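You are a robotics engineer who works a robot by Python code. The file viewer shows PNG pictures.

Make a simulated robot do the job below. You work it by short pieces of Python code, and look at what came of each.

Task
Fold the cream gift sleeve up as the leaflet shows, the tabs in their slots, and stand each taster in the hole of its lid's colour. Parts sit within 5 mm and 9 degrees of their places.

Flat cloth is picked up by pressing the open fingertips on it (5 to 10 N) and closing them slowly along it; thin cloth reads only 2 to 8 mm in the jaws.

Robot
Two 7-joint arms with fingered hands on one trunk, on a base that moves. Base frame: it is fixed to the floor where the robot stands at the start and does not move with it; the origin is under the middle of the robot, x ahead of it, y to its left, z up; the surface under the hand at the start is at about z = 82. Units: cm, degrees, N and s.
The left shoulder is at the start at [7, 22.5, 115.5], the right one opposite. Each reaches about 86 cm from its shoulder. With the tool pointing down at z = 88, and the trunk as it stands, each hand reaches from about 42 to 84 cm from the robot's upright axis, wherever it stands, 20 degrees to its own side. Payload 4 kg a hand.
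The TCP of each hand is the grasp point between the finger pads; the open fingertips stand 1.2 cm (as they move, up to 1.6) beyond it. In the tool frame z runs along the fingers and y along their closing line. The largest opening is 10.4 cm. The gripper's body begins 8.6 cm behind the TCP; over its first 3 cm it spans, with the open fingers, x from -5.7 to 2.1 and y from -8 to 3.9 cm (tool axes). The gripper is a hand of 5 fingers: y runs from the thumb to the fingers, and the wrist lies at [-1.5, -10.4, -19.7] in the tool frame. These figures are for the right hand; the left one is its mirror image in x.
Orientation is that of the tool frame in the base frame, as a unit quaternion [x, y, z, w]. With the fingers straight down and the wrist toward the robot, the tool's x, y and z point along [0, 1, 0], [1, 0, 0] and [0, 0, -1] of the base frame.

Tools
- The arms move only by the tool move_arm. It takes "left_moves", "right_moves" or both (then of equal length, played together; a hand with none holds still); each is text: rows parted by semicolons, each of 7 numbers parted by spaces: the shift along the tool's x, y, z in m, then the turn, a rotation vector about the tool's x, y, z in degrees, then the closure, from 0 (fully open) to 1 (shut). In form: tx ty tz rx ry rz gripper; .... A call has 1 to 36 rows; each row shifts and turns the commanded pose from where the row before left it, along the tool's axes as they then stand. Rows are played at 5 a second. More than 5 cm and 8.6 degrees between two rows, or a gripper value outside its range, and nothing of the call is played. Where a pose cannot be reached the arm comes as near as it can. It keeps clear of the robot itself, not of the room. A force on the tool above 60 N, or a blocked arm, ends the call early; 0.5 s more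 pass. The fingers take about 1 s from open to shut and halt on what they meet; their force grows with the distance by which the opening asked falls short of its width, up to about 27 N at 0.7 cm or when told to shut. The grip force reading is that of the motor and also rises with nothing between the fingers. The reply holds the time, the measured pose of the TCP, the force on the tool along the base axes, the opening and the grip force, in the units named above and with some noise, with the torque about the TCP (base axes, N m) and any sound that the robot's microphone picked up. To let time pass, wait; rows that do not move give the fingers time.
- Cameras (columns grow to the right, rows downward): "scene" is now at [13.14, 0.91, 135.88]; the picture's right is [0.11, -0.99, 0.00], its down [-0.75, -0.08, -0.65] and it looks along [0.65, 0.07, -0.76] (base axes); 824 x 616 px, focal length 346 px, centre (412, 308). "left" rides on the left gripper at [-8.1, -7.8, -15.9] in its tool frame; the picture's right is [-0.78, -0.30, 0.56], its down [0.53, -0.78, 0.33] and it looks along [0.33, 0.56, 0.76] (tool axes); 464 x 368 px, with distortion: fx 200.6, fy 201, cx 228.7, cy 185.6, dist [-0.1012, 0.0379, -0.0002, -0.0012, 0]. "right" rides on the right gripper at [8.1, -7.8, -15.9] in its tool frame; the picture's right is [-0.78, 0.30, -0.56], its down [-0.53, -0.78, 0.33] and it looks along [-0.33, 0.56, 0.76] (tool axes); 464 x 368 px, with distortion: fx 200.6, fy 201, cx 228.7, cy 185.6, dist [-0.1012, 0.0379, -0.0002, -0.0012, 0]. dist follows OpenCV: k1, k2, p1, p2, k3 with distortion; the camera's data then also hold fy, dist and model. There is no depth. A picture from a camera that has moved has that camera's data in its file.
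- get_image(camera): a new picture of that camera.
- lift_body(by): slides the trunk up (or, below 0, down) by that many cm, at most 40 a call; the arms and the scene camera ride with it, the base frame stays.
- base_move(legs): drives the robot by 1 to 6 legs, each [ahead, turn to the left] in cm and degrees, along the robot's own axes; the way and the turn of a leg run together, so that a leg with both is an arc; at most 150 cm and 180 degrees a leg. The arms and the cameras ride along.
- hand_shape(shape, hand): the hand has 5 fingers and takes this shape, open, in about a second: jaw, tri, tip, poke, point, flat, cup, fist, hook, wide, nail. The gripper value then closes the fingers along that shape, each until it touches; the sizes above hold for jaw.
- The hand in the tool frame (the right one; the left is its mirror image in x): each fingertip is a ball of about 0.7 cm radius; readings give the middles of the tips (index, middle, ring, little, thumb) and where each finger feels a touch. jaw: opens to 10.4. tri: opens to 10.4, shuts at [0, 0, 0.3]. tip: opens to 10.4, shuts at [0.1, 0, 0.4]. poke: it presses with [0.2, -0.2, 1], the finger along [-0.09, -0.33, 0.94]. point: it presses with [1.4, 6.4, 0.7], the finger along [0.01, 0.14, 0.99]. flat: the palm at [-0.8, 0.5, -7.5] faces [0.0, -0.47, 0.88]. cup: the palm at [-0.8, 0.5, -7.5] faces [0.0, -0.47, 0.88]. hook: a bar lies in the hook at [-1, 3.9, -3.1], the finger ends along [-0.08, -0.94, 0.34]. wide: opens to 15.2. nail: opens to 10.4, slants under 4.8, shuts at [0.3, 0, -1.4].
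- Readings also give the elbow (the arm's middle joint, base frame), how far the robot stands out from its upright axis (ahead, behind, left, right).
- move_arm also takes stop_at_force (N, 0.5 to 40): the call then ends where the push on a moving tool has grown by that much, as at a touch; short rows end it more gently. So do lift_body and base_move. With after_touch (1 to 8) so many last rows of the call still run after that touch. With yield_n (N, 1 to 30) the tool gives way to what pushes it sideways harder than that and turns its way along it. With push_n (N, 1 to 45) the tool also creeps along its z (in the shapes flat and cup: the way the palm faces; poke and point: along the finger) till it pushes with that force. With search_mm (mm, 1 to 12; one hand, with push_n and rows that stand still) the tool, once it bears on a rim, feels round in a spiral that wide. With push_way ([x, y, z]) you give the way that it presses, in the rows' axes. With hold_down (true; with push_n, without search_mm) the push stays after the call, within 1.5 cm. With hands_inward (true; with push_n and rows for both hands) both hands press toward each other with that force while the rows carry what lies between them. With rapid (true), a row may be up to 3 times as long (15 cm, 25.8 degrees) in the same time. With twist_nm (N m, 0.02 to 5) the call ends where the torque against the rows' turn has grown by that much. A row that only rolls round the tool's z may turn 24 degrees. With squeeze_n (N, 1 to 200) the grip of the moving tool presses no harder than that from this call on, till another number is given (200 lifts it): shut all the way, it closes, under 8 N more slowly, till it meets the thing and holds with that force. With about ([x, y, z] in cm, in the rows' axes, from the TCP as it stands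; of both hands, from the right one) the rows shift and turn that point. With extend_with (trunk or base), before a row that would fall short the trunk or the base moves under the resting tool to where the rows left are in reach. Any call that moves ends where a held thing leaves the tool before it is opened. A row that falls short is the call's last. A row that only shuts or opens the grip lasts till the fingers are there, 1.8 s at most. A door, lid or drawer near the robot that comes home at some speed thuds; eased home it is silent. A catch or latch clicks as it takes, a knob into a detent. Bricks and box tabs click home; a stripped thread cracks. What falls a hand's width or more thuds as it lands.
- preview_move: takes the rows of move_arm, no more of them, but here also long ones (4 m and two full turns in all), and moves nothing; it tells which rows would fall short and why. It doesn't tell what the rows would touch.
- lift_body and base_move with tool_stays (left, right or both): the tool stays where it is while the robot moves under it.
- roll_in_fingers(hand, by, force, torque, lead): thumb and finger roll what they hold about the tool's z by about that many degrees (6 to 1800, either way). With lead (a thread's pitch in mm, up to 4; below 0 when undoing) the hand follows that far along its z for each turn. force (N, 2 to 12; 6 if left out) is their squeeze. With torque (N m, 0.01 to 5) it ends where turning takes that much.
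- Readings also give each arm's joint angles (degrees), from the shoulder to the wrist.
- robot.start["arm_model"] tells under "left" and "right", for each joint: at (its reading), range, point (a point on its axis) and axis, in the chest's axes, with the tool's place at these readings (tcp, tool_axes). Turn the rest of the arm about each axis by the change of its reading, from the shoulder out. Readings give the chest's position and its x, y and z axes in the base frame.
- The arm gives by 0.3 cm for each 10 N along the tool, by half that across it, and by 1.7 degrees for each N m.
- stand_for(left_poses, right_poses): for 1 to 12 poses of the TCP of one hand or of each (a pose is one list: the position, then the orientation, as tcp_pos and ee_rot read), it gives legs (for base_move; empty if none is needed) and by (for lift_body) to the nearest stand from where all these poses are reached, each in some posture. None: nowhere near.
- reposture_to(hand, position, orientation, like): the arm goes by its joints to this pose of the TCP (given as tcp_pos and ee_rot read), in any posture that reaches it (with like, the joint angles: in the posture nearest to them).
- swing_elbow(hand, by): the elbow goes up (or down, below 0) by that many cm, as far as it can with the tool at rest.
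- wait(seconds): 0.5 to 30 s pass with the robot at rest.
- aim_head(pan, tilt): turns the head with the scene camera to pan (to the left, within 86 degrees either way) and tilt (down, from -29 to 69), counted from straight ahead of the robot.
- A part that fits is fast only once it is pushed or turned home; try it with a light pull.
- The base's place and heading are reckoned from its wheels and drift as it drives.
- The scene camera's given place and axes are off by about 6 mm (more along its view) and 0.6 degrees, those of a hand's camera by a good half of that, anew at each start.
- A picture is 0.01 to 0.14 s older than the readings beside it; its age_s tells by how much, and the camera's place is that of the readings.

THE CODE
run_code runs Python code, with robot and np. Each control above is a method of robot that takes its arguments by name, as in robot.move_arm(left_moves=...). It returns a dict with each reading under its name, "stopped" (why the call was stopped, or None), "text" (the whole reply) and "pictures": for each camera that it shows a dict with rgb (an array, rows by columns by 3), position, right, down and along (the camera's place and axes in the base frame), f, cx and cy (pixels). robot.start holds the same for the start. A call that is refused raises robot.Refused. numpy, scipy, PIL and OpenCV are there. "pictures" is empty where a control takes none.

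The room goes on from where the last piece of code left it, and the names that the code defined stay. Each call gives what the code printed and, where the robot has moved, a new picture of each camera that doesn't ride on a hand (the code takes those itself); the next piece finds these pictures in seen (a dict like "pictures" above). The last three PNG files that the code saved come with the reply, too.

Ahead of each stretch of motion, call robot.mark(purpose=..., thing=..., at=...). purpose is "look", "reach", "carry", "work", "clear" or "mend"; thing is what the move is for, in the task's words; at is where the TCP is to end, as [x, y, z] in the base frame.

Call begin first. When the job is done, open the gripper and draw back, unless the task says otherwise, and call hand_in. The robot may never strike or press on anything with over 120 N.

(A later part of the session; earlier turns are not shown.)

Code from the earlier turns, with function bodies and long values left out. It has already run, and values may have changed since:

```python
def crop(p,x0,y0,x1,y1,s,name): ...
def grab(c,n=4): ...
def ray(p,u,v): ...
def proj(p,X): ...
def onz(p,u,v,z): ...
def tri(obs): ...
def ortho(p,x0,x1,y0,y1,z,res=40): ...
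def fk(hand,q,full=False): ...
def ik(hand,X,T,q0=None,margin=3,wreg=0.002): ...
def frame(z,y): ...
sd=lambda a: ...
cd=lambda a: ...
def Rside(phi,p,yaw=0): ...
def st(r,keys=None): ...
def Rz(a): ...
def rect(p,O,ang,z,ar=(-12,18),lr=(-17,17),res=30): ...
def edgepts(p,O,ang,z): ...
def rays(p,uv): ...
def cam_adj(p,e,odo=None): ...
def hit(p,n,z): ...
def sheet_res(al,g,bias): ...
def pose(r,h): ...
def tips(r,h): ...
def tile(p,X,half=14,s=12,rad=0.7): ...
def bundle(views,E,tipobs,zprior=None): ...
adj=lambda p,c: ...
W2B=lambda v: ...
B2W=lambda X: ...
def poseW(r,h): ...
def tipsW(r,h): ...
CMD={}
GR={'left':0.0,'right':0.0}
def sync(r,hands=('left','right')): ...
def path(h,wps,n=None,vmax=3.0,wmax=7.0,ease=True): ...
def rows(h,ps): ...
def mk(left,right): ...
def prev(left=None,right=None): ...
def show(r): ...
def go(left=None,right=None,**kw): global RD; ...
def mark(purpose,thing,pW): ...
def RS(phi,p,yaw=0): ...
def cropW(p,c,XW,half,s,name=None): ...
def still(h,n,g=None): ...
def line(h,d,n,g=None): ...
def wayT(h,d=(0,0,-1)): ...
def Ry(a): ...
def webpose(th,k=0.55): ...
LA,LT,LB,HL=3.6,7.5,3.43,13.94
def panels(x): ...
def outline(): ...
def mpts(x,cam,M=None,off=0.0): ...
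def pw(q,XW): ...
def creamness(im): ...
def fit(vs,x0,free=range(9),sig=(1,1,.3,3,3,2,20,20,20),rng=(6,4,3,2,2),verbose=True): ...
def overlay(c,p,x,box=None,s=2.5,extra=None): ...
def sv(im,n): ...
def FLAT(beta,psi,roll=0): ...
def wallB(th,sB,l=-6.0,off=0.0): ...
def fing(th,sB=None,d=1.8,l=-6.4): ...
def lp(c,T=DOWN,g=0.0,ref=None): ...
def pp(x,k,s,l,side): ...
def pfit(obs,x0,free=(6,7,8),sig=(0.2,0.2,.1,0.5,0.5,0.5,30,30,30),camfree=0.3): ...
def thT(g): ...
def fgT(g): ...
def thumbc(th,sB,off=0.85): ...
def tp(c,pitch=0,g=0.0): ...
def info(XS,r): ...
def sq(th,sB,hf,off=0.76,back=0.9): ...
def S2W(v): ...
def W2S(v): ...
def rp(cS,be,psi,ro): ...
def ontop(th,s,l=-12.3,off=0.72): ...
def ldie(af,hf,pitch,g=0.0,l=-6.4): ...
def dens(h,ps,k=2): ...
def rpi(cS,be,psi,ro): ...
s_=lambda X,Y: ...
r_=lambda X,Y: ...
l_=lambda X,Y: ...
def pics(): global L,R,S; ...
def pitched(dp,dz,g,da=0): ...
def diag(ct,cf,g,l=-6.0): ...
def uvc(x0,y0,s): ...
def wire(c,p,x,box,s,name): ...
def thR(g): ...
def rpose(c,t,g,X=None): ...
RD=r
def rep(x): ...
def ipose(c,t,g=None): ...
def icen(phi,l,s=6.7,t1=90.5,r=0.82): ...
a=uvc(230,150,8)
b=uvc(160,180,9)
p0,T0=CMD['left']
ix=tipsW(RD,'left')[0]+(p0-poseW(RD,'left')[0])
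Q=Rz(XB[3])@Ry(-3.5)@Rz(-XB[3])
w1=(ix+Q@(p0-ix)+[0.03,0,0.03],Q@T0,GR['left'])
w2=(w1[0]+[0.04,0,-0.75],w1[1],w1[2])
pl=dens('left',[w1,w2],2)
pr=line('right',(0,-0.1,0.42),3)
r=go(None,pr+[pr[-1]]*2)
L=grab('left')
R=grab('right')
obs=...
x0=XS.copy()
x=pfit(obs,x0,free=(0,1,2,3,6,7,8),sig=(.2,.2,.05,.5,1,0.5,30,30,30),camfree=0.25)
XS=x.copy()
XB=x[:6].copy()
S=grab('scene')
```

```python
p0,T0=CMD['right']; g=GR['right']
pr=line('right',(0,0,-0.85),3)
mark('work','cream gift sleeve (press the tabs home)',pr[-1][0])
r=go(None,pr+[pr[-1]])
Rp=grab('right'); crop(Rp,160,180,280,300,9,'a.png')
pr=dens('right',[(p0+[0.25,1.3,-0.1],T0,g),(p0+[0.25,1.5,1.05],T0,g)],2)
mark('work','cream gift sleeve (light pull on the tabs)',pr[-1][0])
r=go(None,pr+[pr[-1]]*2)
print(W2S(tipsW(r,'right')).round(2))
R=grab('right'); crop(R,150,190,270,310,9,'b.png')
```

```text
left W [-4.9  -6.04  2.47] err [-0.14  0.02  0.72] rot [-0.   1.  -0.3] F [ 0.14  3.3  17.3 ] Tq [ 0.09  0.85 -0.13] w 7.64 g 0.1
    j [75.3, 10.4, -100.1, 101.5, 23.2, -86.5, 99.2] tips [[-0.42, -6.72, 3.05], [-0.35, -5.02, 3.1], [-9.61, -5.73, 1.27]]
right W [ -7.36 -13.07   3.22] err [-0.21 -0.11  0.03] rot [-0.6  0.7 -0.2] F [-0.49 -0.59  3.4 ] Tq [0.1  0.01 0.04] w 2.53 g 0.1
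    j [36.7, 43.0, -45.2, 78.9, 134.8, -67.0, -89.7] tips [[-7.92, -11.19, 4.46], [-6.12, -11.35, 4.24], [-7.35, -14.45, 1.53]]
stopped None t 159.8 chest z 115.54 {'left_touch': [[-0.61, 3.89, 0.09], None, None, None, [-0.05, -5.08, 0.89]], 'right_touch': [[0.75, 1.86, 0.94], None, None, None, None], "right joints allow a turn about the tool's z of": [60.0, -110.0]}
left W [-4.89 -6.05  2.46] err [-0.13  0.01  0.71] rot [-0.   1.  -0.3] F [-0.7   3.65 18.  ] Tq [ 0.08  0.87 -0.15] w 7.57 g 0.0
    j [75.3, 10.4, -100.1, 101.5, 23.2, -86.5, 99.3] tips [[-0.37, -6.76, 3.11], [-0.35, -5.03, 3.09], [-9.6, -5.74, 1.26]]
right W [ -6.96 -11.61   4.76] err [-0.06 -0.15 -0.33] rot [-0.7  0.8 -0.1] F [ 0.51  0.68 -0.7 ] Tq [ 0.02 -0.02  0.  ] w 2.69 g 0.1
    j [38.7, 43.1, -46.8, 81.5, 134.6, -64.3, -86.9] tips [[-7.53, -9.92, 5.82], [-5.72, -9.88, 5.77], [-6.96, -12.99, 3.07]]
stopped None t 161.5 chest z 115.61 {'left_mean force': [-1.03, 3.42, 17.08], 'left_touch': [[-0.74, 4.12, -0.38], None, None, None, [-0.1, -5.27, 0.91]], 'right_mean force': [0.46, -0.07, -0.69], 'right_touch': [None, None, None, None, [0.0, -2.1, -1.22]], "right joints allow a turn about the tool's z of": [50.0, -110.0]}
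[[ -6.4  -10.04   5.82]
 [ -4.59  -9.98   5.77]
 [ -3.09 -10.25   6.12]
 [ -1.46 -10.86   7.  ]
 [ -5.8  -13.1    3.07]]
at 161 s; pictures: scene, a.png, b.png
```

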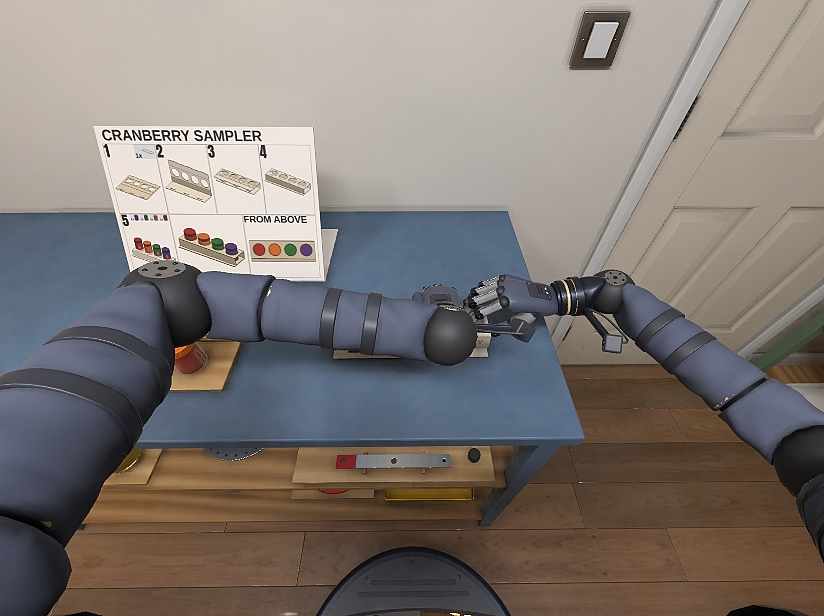

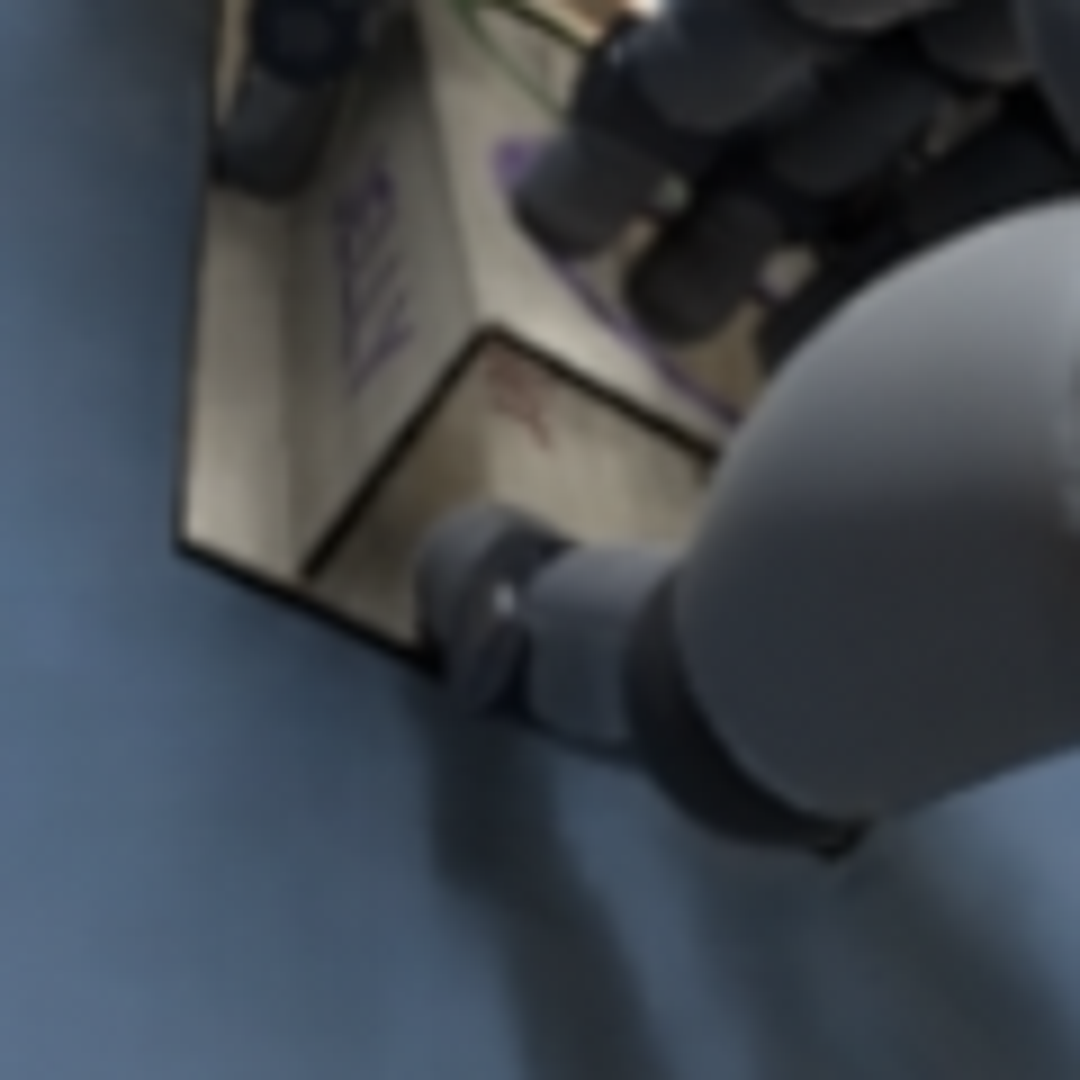

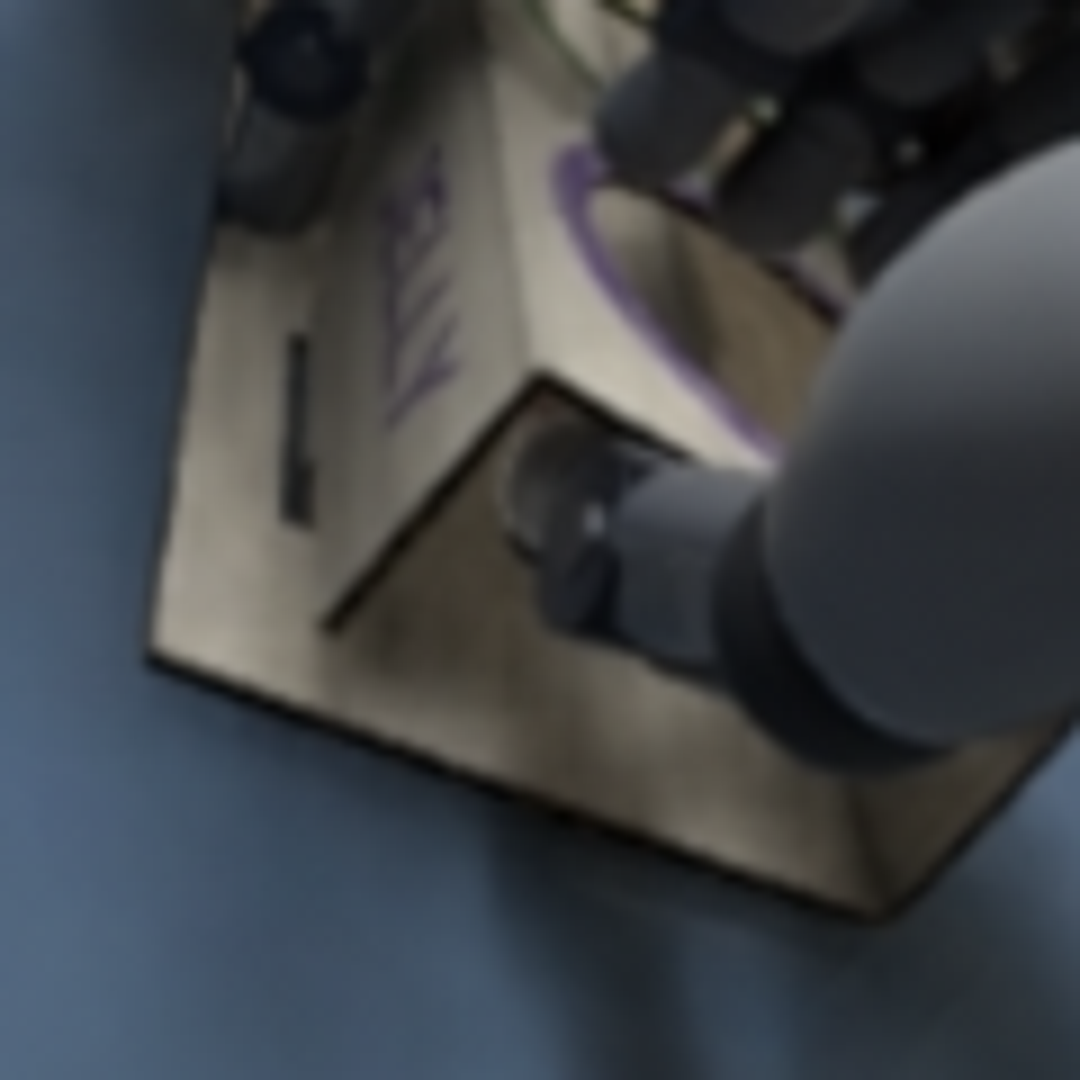

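```python
L=grab('left',8); R=grab('right',8)
crop(L,230,150,350,270,8,'a.png'); crop(R,150,190,280,310,8,'b.png'); crop(L,150,230,300,340,7,'c.png')
print(RD['text'])
```

```text
time_s: 161.5
left_tcp_pos: [67.49, -21.96, 84.46]
left_ee_rot: [0.601, 0.791, 0.089, 0.068]
left_contact_force: [-1.7, 3.3, 18.0]
left_mean force: [-1.03, 3.42, 17.08]
left_wrist_torque: [-0.17, 0.86, -0.15]
left_width: 7.57
left_grasp_force: 0.0
left_shape: jaw
left_fingertips: [[-0.64, 4.56, 0.38], [1.09, 4.56, 0.39], [2.64, 4.57, -0.11], [4.2, 4.6, -1.39], [0.24, -4.86, 0.12]]
left_touch: [[-0.74, 4.12, -0.38], -, -, -, [-0.1, -5.27, 0.91]]
left_joint angles: [75.3, 10.4, -100.1, 101.5, 23.2, -86.5, 99.3]
left_elbow: [44.42, 4.73, 106.77]
right_tcp_pos: [67.08, -27.87, 86.76]
right_ee_rot: [-0.125, 0.924, 0.356, -0.056]
right_contact_force: [0.3, 0.8, -0.7]
right_mean force: [0.46, -0.07, -0.69]
right_wrist_torque: [0.02, -0.01, 0.0]
right_width: 2.69
right_grasp_force: 0.1
right_shape: jaw
right_fingertips: [[0.61, 1.95, 0.35], [-1.2, 1.98, 0.41], [-2.69, 2.04, -0.04], [-4.31, 2.2, -1.11], [-0.04, -2.16, 0.32]]
right_touch: [-, -, -, -, [0.0, -2.1, -1.22]]
right_joint angles: [38.7, 43.1, -46.8, 81.5, 134.6, -64.3, -86.9]
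right_elbow: [50.08, -66.56, 96.85]
right joints allow a turn about the tool's z of: [50.0, -110.0]
trunk travel left (down, up): [-65.1, 28.9]
robot x, y, heading: [14.68, -31.46, 16.1]
stands out: [59.3, 27.0, 32.2, 51.9]
chest position: [14.77, -31.35, 115.61]
chest axes: [[0.9604, 0.2788, 0.0014], [-0.2788, 0.9604, -0.0005], [-0.0015, 0.0001, 1.0]]
head pan, tilt: [0.1, 49.0]
at 161 s; pictures: a.png, b.png, c.png
```

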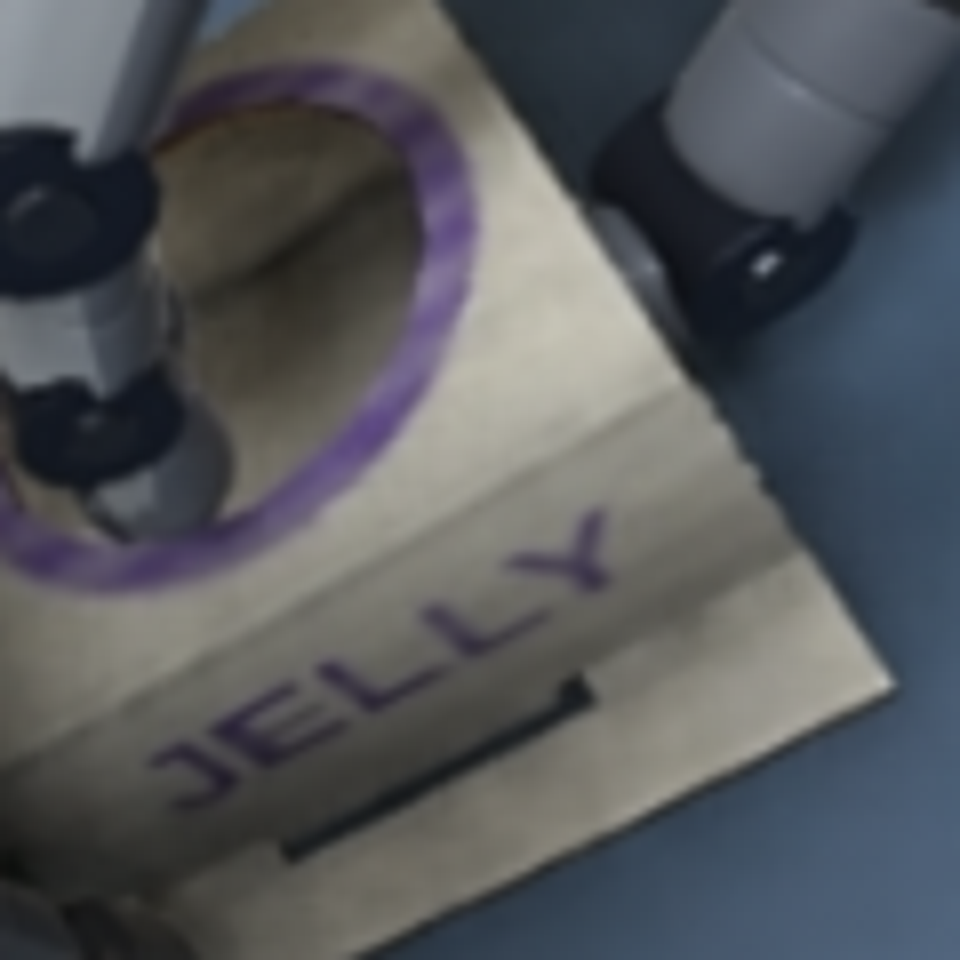

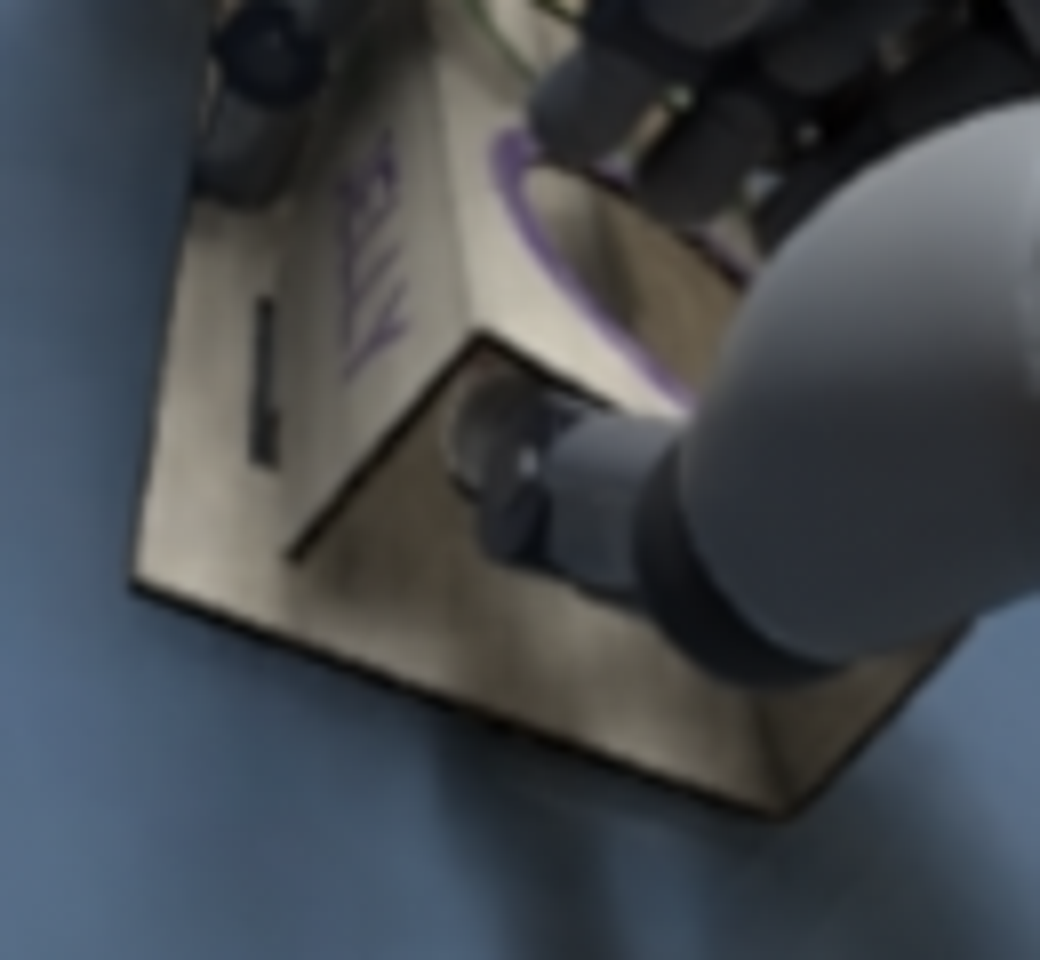

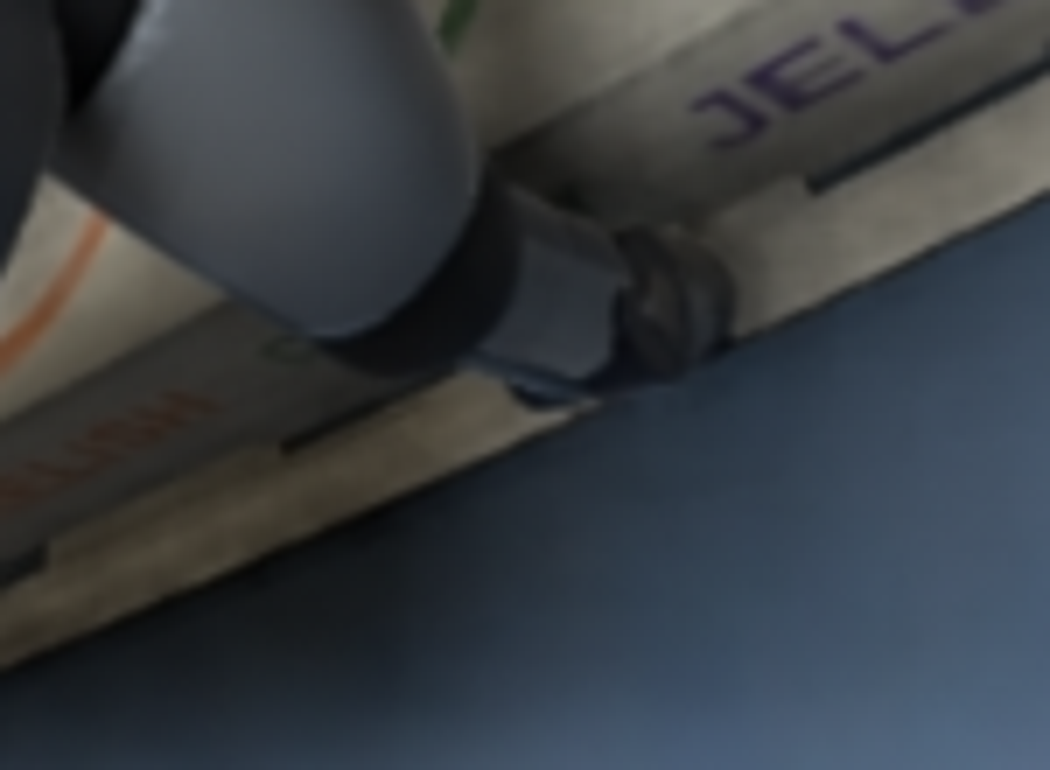

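```python
a=uvc(230,150,8); b=uvc(150,190,8)
obs=[('right',R,(0,-8.8,-HL,1),b(130,579)),('right',R,(3,LB,-HL,-1),b(285,558)),('right',R,(2,LT,-HL,-1),b(478,324)),('right',R,(0,0,-HL,-1),b(790,823)),
     ('left',L,(0,-8.8,-HL,1),a(896,686)),('left',L,(3,LB,-HL,-1),a(800,551)),('left',L,(2,LT,-HL,-1),a(688,376))]
x0=XS.copy(); x0[2]=0
x=pfit(obs,x0,free=(0,1,2,3,6,7,8),sig=(.2,.2,.05,.5,1,0.5,30,30,30),camfree=0.25)
XS=x.copy(); XB=x[:6].copy(); XB[2]=0
rep(x); print(W2S(tipsW(RD,'left')).round(2)); print(W2S(tipsW(RD,'right')).round(2))
# look for notes on earlier measurements kept in the session
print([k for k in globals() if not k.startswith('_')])
```

```text
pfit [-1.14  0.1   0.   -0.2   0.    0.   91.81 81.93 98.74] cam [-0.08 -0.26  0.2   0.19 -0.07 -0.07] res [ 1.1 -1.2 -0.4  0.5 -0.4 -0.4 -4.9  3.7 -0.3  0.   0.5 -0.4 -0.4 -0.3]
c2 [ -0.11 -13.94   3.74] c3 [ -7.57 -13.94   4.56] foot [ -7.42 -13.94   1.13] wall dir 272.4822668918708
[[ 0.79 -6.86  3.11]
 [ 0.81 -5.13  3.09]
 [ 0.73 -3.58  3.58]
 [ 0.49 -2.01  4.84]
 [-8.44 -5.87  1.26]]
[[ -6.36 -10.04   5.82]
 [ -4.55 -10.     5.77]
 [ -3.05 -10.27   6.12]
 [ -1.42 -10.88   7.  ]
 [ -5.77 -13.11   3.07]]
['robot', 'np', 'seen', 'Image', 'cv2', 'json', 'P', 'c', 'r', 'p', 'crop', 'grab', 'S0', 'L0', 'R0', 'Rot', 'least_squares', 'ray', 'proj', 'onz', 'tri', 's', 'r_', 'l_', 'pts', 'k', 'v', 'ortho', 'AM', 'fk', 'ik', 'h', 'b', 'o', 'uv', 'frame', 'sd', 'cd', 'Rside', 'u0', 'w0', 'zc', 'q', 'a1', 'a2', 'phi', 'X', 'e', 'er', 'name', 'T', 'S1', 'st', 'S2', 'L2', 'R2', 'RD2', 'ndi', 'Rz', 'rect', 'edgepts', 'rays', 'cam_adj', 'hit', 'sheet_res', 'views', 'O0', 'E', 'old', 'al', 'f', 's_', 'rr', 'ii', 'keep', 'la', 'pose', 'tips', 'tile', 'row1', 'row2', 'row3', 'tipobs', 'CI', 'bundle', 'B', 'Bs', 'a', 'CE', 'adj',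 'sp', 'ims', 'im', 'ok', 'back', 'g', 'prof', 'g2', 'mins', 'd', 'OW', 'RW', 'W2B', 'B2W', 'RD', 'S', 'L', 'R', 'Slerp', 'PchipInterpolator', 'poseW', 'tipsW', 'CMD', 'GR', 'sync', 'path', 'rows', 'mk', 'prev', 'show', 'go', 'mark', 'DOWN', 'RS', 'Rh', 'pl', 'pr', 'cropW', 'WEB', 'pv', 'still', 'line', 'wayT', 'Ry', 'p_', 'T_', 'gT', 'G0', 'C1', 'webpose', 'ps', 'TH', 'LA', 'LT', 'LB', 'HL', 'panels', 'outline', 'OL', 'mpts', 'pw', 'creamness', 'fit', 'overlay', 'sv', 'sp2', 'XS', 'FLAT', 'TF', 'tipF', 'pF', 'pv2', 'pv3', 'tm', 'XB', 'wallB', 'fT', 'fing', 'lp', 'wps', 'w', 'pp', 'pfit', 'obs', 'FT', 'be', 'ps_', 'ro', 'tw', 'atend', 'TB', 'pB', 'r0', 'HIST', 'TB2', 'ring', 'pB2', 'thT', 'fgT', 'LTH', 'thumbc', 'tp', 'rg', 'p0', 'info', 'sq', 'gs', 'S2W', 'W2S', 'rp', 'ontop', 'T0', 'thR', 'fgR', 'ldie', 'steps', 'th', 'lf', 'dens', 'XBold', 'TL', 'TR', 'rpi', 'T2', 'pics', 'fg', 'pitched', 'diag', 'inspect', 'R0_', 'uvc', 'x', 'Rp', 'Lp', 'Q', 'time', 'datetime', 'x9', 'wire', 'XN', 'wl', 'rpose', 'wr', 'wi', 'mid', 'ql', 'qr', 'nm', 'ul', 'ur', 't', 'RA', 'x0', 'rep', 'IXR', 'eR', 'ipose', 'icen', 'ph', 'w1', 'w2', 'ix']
at 161 s; pictures: none, as the robot has not moved
```

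```python
pc,T0=CMD['right']; g=GR['right']; p0=pc-[0.25,1.5,1.05]
pr=dens('right',[(p0+[0.1,0.1,0.5],T0,g),(p0+[0.05,0,-0.45],T0,g),(p0+[0.05,0.05,-1.35],T0,g)],2)
mark('mend','cream gift sleeve (press the tabs home again)',pr[-1][0])
r=go(None,pr+[pr[-1]]*2)
print(W2S(tipsW(r,'right')).round(2)); print(W2S(tipsW(r,'left')).round(2))
L=grab('left',8);R=grab('right',8)
crop(L,230,150,350,270,8,'a.png'); crop(R,160,180,280,300,9,'b.png')
```

```text
left W [-5.17 -6.05  2.47] err [-0.4   0.    0.72] rot [-0.2  1.  -0. ] F [-1.03  2.18 16.9 ] Tq [ 0.05  0.88 -0.08] w 7.51 g 0.3
    j [75.2, 10.3, -100.1, 101.4, 23.3, -86.5, 99.3] tips [[-0.72, -6.76, 3.08], [-0.82, -4.98, 2.96], [-9.72, -5.64, 1.15]]
right W [ -7.2  -13.14   3.26] err [-0.11 -0.23  0.57] rot [-0.   0.7 -0.3] F [ 0.13 -2.75 10.  ] Tq [0.22 0.09 0.02] w 2.62 g 0.0
    j [36.7, 42.8, -45.3, 78.0, 135.5, -67.3, -90.6] tips [[-7.79, -11.14, 4.46], [-5.96, -11.43, 4.3], [-7.2, -14.5, 1.55]]
stopped None t 163.6 chest z 115.5 {'left_mean force': [-0.51, 2.18, 16.54], 'left_touch': [None, [1.11, 3.77, 0.33], [2.87, 3.82, -0.03], None, [-0.02, -5.12, 1.0]], 'right_mean force': [0.31, -2.91, 9.29], 'right_touch': [[0.75, 2.07, 1.05], None, None, None, None], "right joints allow a turn about the tool's z of": [60.0, -110.0], 'heard': 'click, click, click'}
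[[ -6.61 -11.26   4.46]
 [ -4.78 -11.55   4.3 ]
 [ -3.29 -11.82   4.65]
 [ -1.67 -12.45   5.52]
 [ -6.01 -14.62   1.55]]
[[ 0.45 -6.86  3.08]
 [ 0.34 -5.08  2.96]
 [ 0.3  -3.35  3.44]
 [-0.19 -2.01  4.56]
 [-8.56 -5.77  1.15]]
at 164 s; pictures: scene, a.png, b.png
```

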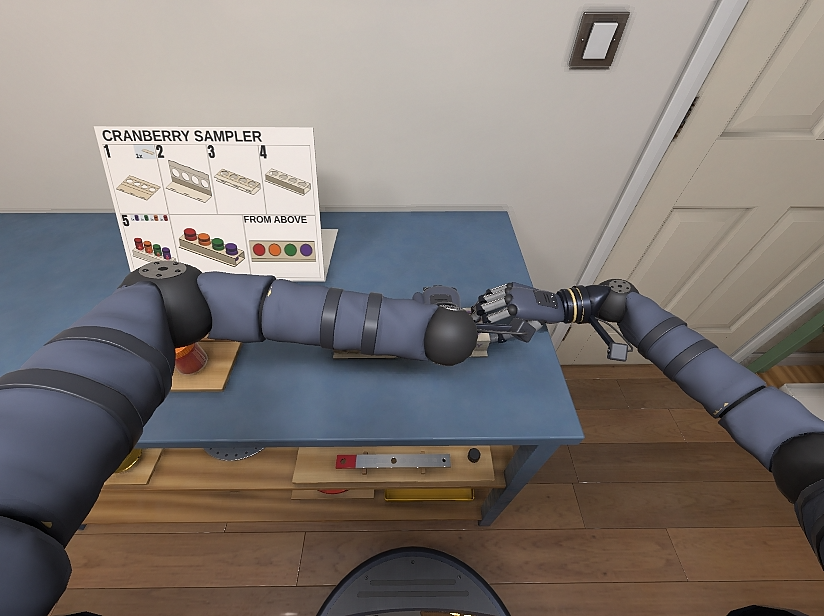

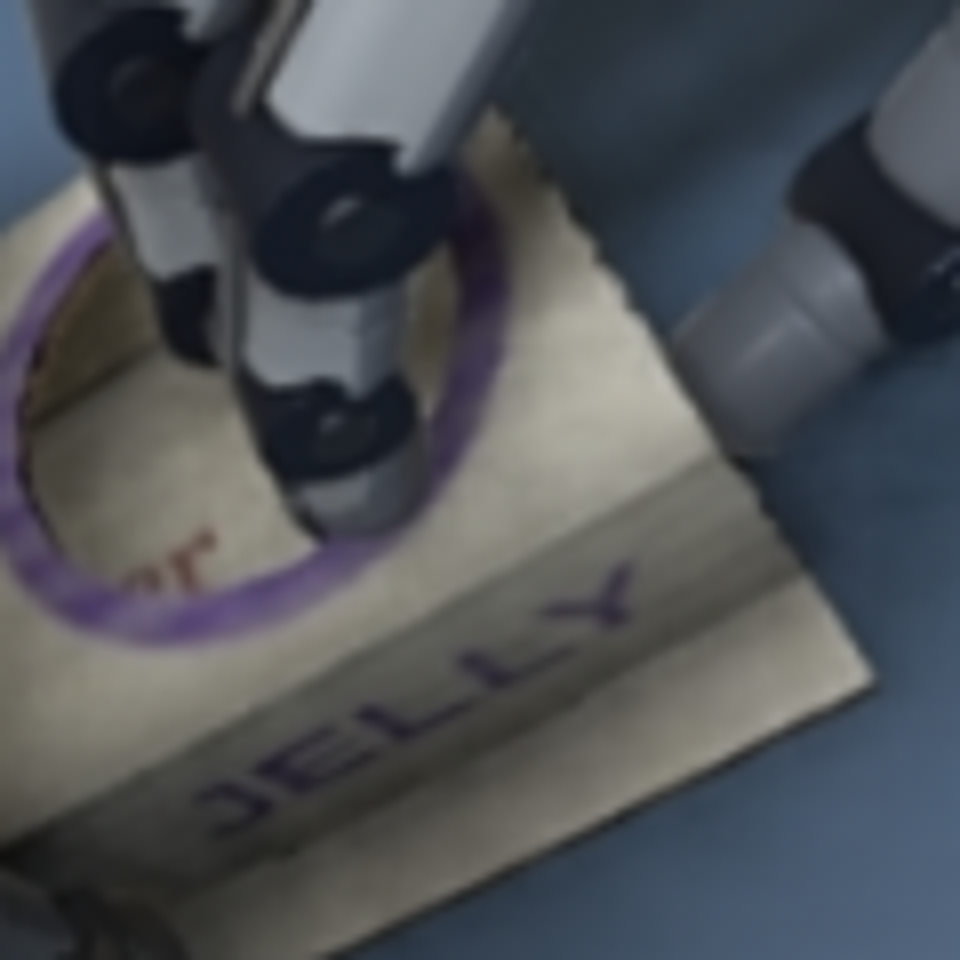

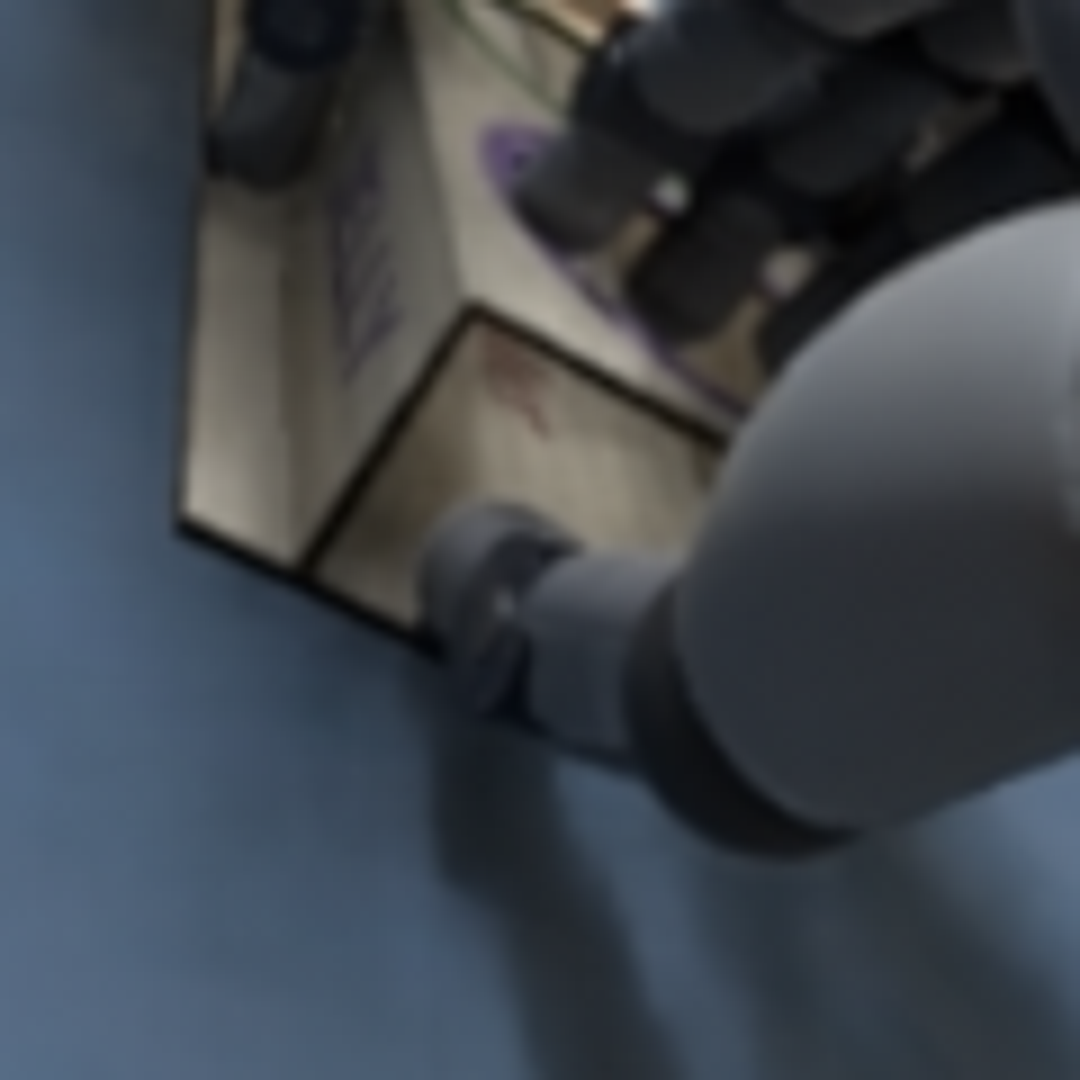

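```python
a=uvc(230,150,8); b=uvc(160,180,9)
obs=[('right',R,(0,-8.8,-HL,1),b(176,517)),('right',R,(3,LB,-HL,-1),b(298,570)),('right',R,(2,LT,-HL,-1),b(468,298)),
     ('left',L,(0,-8.8,-HL,1),a(877,679)),('left',L,(3,LB,-HL,-1),a(806,572)),('left',L,(2,LT,-HL,-1),a(730,447))]
x0=XS.copy(); x0[2]=0
x=pfit(obs,x0,free=(0,1,2,3,6,7,8),sig=(.2,.2,.05,.3,1,0.5,30,30,30),camfree=0.25)
XS=x.copy(); XB=x[:6].copy(); XB[2]=0
rep(x); print(W2S(tipsW(RD,'left')).round(2)); print(W2S(tipsW(RD,'right')).round(2)); print(RD['left_fingertips'])
```

```text
pfit [-1.14  0.05 -0.01 -0.17  0.    0.   95.76 84.91 98.56] cam [ 0.11  0.01  0.01  0.05  0.03 -0.04] res [ 0.8 -0.5 -0.4  0.5 -0.3 -0.6  0.3  0.2  0.4 -0.4 -0.7 -0.1]
c2 [ -0.36 -13.94   3.71] c3 [ -7.86 -13.94   3.62] foot [ -7.31 -13.94   0.23] wall dir 279.2353062034868
[[ 0.44 -6.81  3.08]
 [ 0.33 -5.03  2.96]
 [ 0.3  -3.3   3.44]
 [-0.2  -1.96  4.56]
 [-8.57 -5.71  1.15]]
[[ -6.62 -11.2    4.46]
 [ -4.79 -11.49   4.3 ]
 [ -3.3  -11.77   4.65]
 [ -1.68 -12.4    5.52]
 [ -6.02 -14.57   1.55]]
[[-0.67, 4.48, 0.4], [1.11, 4.34, 0.48], [2.84, 4.4, 0.0], [4.17, 4.16, -1.21], [0.38, -4.74, 0.27]]
at 164 s; pictures: none, as the robot has not moved
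```

```python
p0,T0=CMD['left']; g0=GR['left']; g1=0.13
w=(p0+T0@(thT(g0)-thT(g1))+[0.1,0,0.4],T0,g1)
pl=dens('left',[w],4)
pr=line('right',(0,-0.1,1.45),4)
mark('clear','cream gift sleeve',w[0])
r=go(pl+[pl[-1]]*2,pr)
print(W2S(tipsW(r,'right')).round(2)); print(W2S(tipsW(r,'left')).round(2))
L=grab('left',8);R=grab('right',8)
crop(L,230,150,360,280,8,'a.png'); crop(R,160,180,280,300,9,'b.png')
```

```text
left W [-4.34 -6.04  2.58] err [-0.32  0.03  0.37] rot [ 0.1  0.4 -0.1] F [-1.46  0.01  4.9 ] Tq [ 0.03  0.19 -0.02] w 9.31 g 0.0
    j [75.3, 10.2, -100.1, 100.5, 22.7, -85.8, 98.9] tips [[0.75, -6.66, 3.46], [0.83, -4.93, 3.45], [-9.62, -6.08, 1.03]]
right W [ -7.09 -13.09   3.84] err [ 0.   -0.08 -0.3 ] rot [-0.9  0.8 -0.2] F [ 0.02  1.14 -0.3 ] Tq [0.01 0.01 0.  ] w 2.57 g 0.1
    j [37.1, 43.6, -45.2, 80.0, 134.8, -66.6, -88.6] tips [[-7.66, -11.43, 4.83], [-5.85, -11.36, 4.85], [-7.09, -14.48, 2.15]]
stopped None t 165.3 chest z 115.53 {'left_mean force': [-2.28, 0.42, 6.59], 'left_touch': [None, None, None, None, [-0.1, -5.51, 0.95]], 'right_mean force': [0.02, 0.1, 0.07], "left joints allow a turn about the tool's z of": [80.0, -100.0], "right joints allow a turn about the tool's z of": [50.0, -110.0]}
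[[ -6.49 -11.5    4.83]
 [ -4.68 -11.42   4.85]
 [ -3.19 -11.69   5.2 ]
 [ -1.57 -12.31   6.08]
 [ -5.91 -14.54   2.15]]
[[ 1.91 -6.7   3.46]
 [ 1.98 -4.97  3.45]
 [ 1.95 -3.33  3.77]
 [ 1.45 -1.86  5.34]
 [-8.47 -6.15  1.03]]
at 165 s; pictures: scene, a.png, b.png
```

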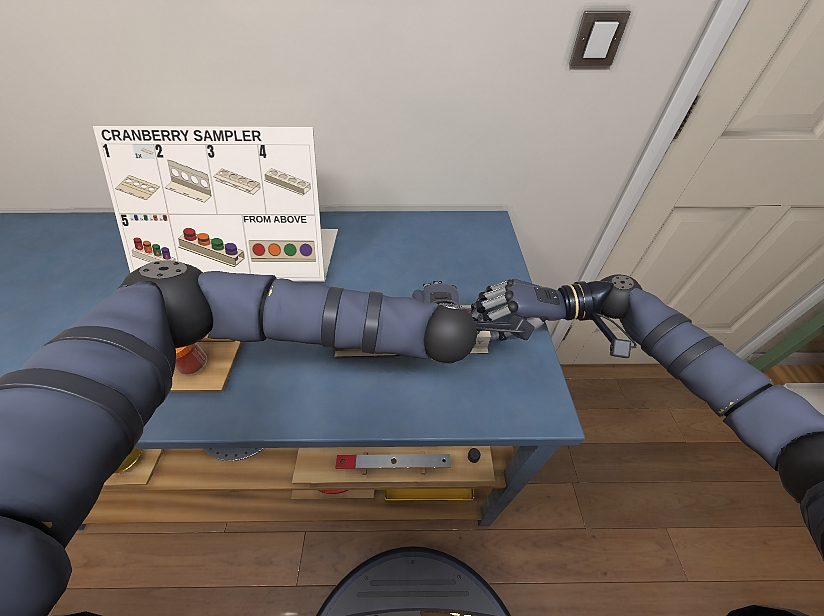

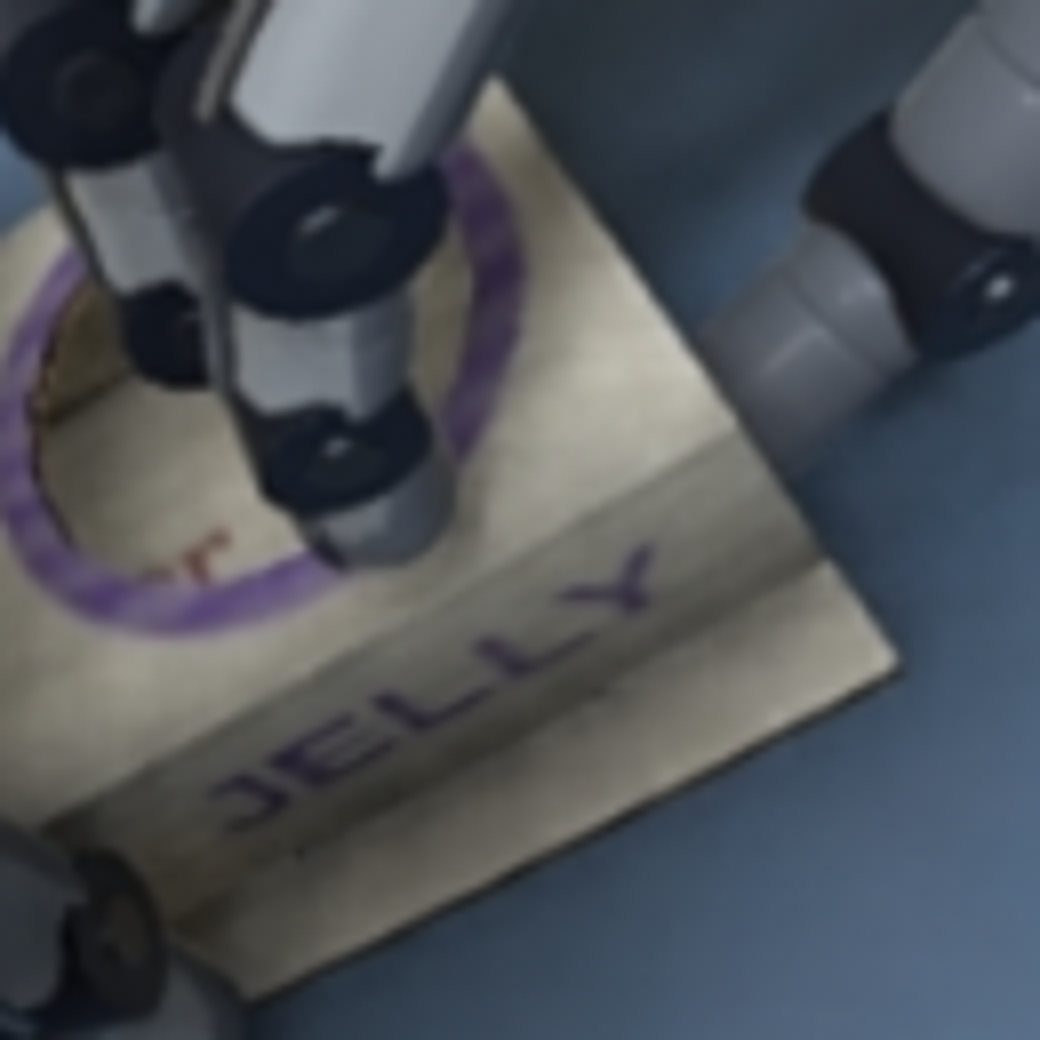

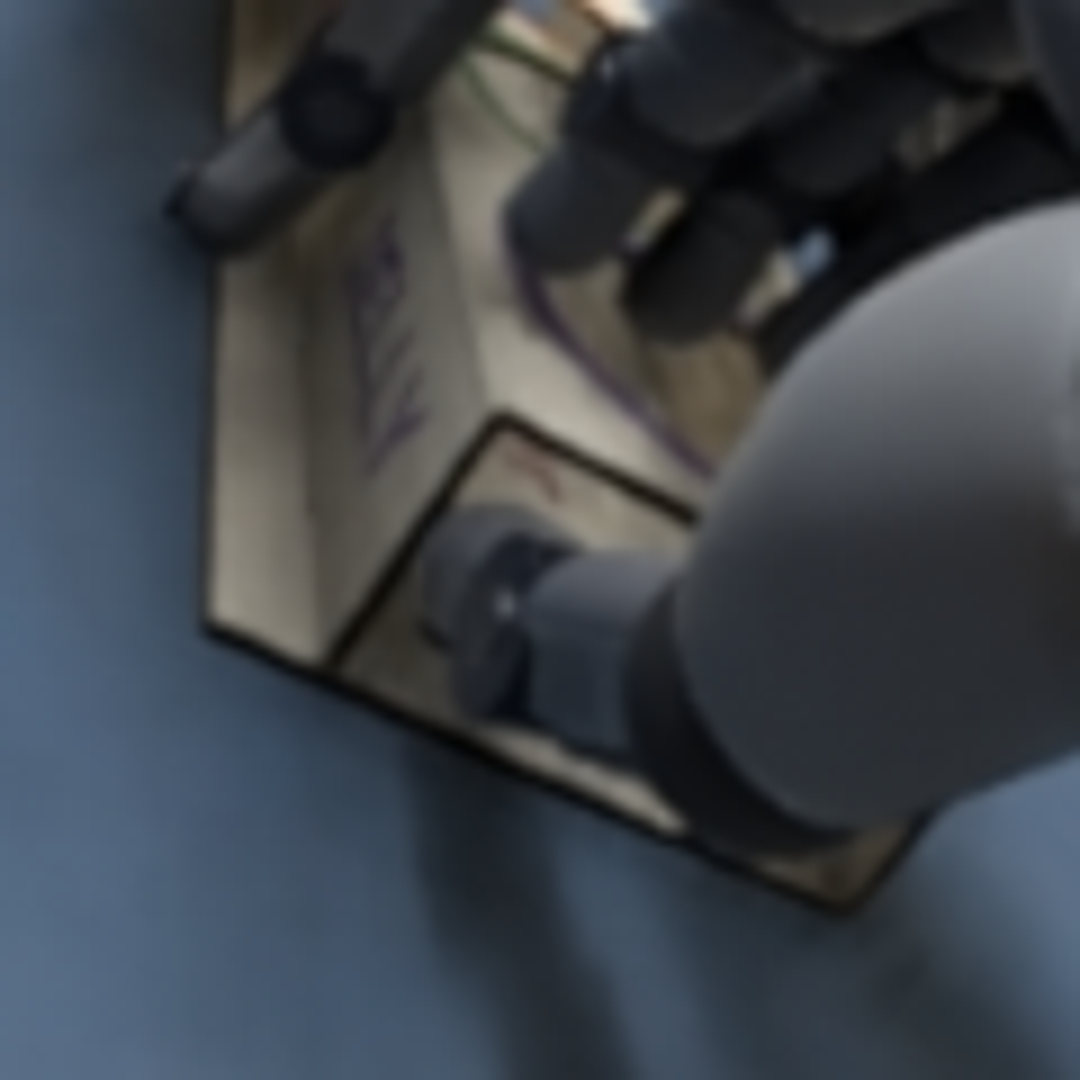

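```python
a=uvc(230,150,8); b=uvc(160,180,9)
obs=[('right',R,(0,-8.8,-HL,1),b(202,618)),('right',R,(3,LB,-HL,-1),b(324,664)),('right',R,(2,LT,-HL,-1),b(497,407)),('right',R,(0,0,-HL,-1),b(850,917)),
     ('left',L,(0,-8.8,-HL,1),a(902,662)),('left',L,(3,LB,-HL,-1),a(828,556)),('left',L,(2,LT,-HL,-1),a(745,420)),('left',L,(2,0,-HL,-1),a(497,72))]
x0=XS.copy(); x0[2]=0
x=pfit(obs,x0,free=(0,1,2,3,6,7,8),sig=(1,.3,.05,1,1,0.5,30,30,30),camfree=0.25)
XS=x.copy(); XB=x[:6].copy(); XB[2]=0
rep(x); print(W2S(tipsW(RD,'left')).round(2)); print(W2S(tipsW(RD,'right')).round(2)); print(RD['left_fingertips'])
wire('left',L,x,(130,130,370,340),4.5,'a.png'); wire('right',R,x,(150,150,270,290),7,'b.png')
```

```text
pfit [-0.4  -0.1  -0.03  0.39  0.    0.   96.66 83.52 99.24] cam [ 0.07 -0.17  0.12  0.51 -0.11 -0.16] res [  1.3  -0.4  -0.1   0.2  -0.8  -1.3  -1.2   1.    0.2   0.1   0.4  -0.3  -0.1   0.2  -9.7 -15.3]
c2 [ -0.42 -13.94   3.69] c3 [ -7.92 -13.94   3.66] foot [ -7.36 -13.94   0.28] wall dir 279.4212562990872
[[ 1.1  -6.57  3.46]
 [ 1.2  -4.84  3.45]
 [ 1.18 -3.2   3.77]
 [ 0.7  -1.73  5.34]
 [-9.27 -5.92  1.03]]
[[ -7.34 -11.28   4.83]
 [ -5.54 -11.22   4.85]
 [ -4.05 -11.51   5.2 ]
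 [ -2.43 -12.14   6.08]
 [ -6.79 -14.33   2.15]]
[[-0.57, 5.16, 0.33], [1.16, 5.22, 0.36], [2.8, 5.25, 0.04], [4.27, 5.12, -1.6], [-0.1, -5.5, 0.28]]
at 165 s; pictures: a.png, b.png
```

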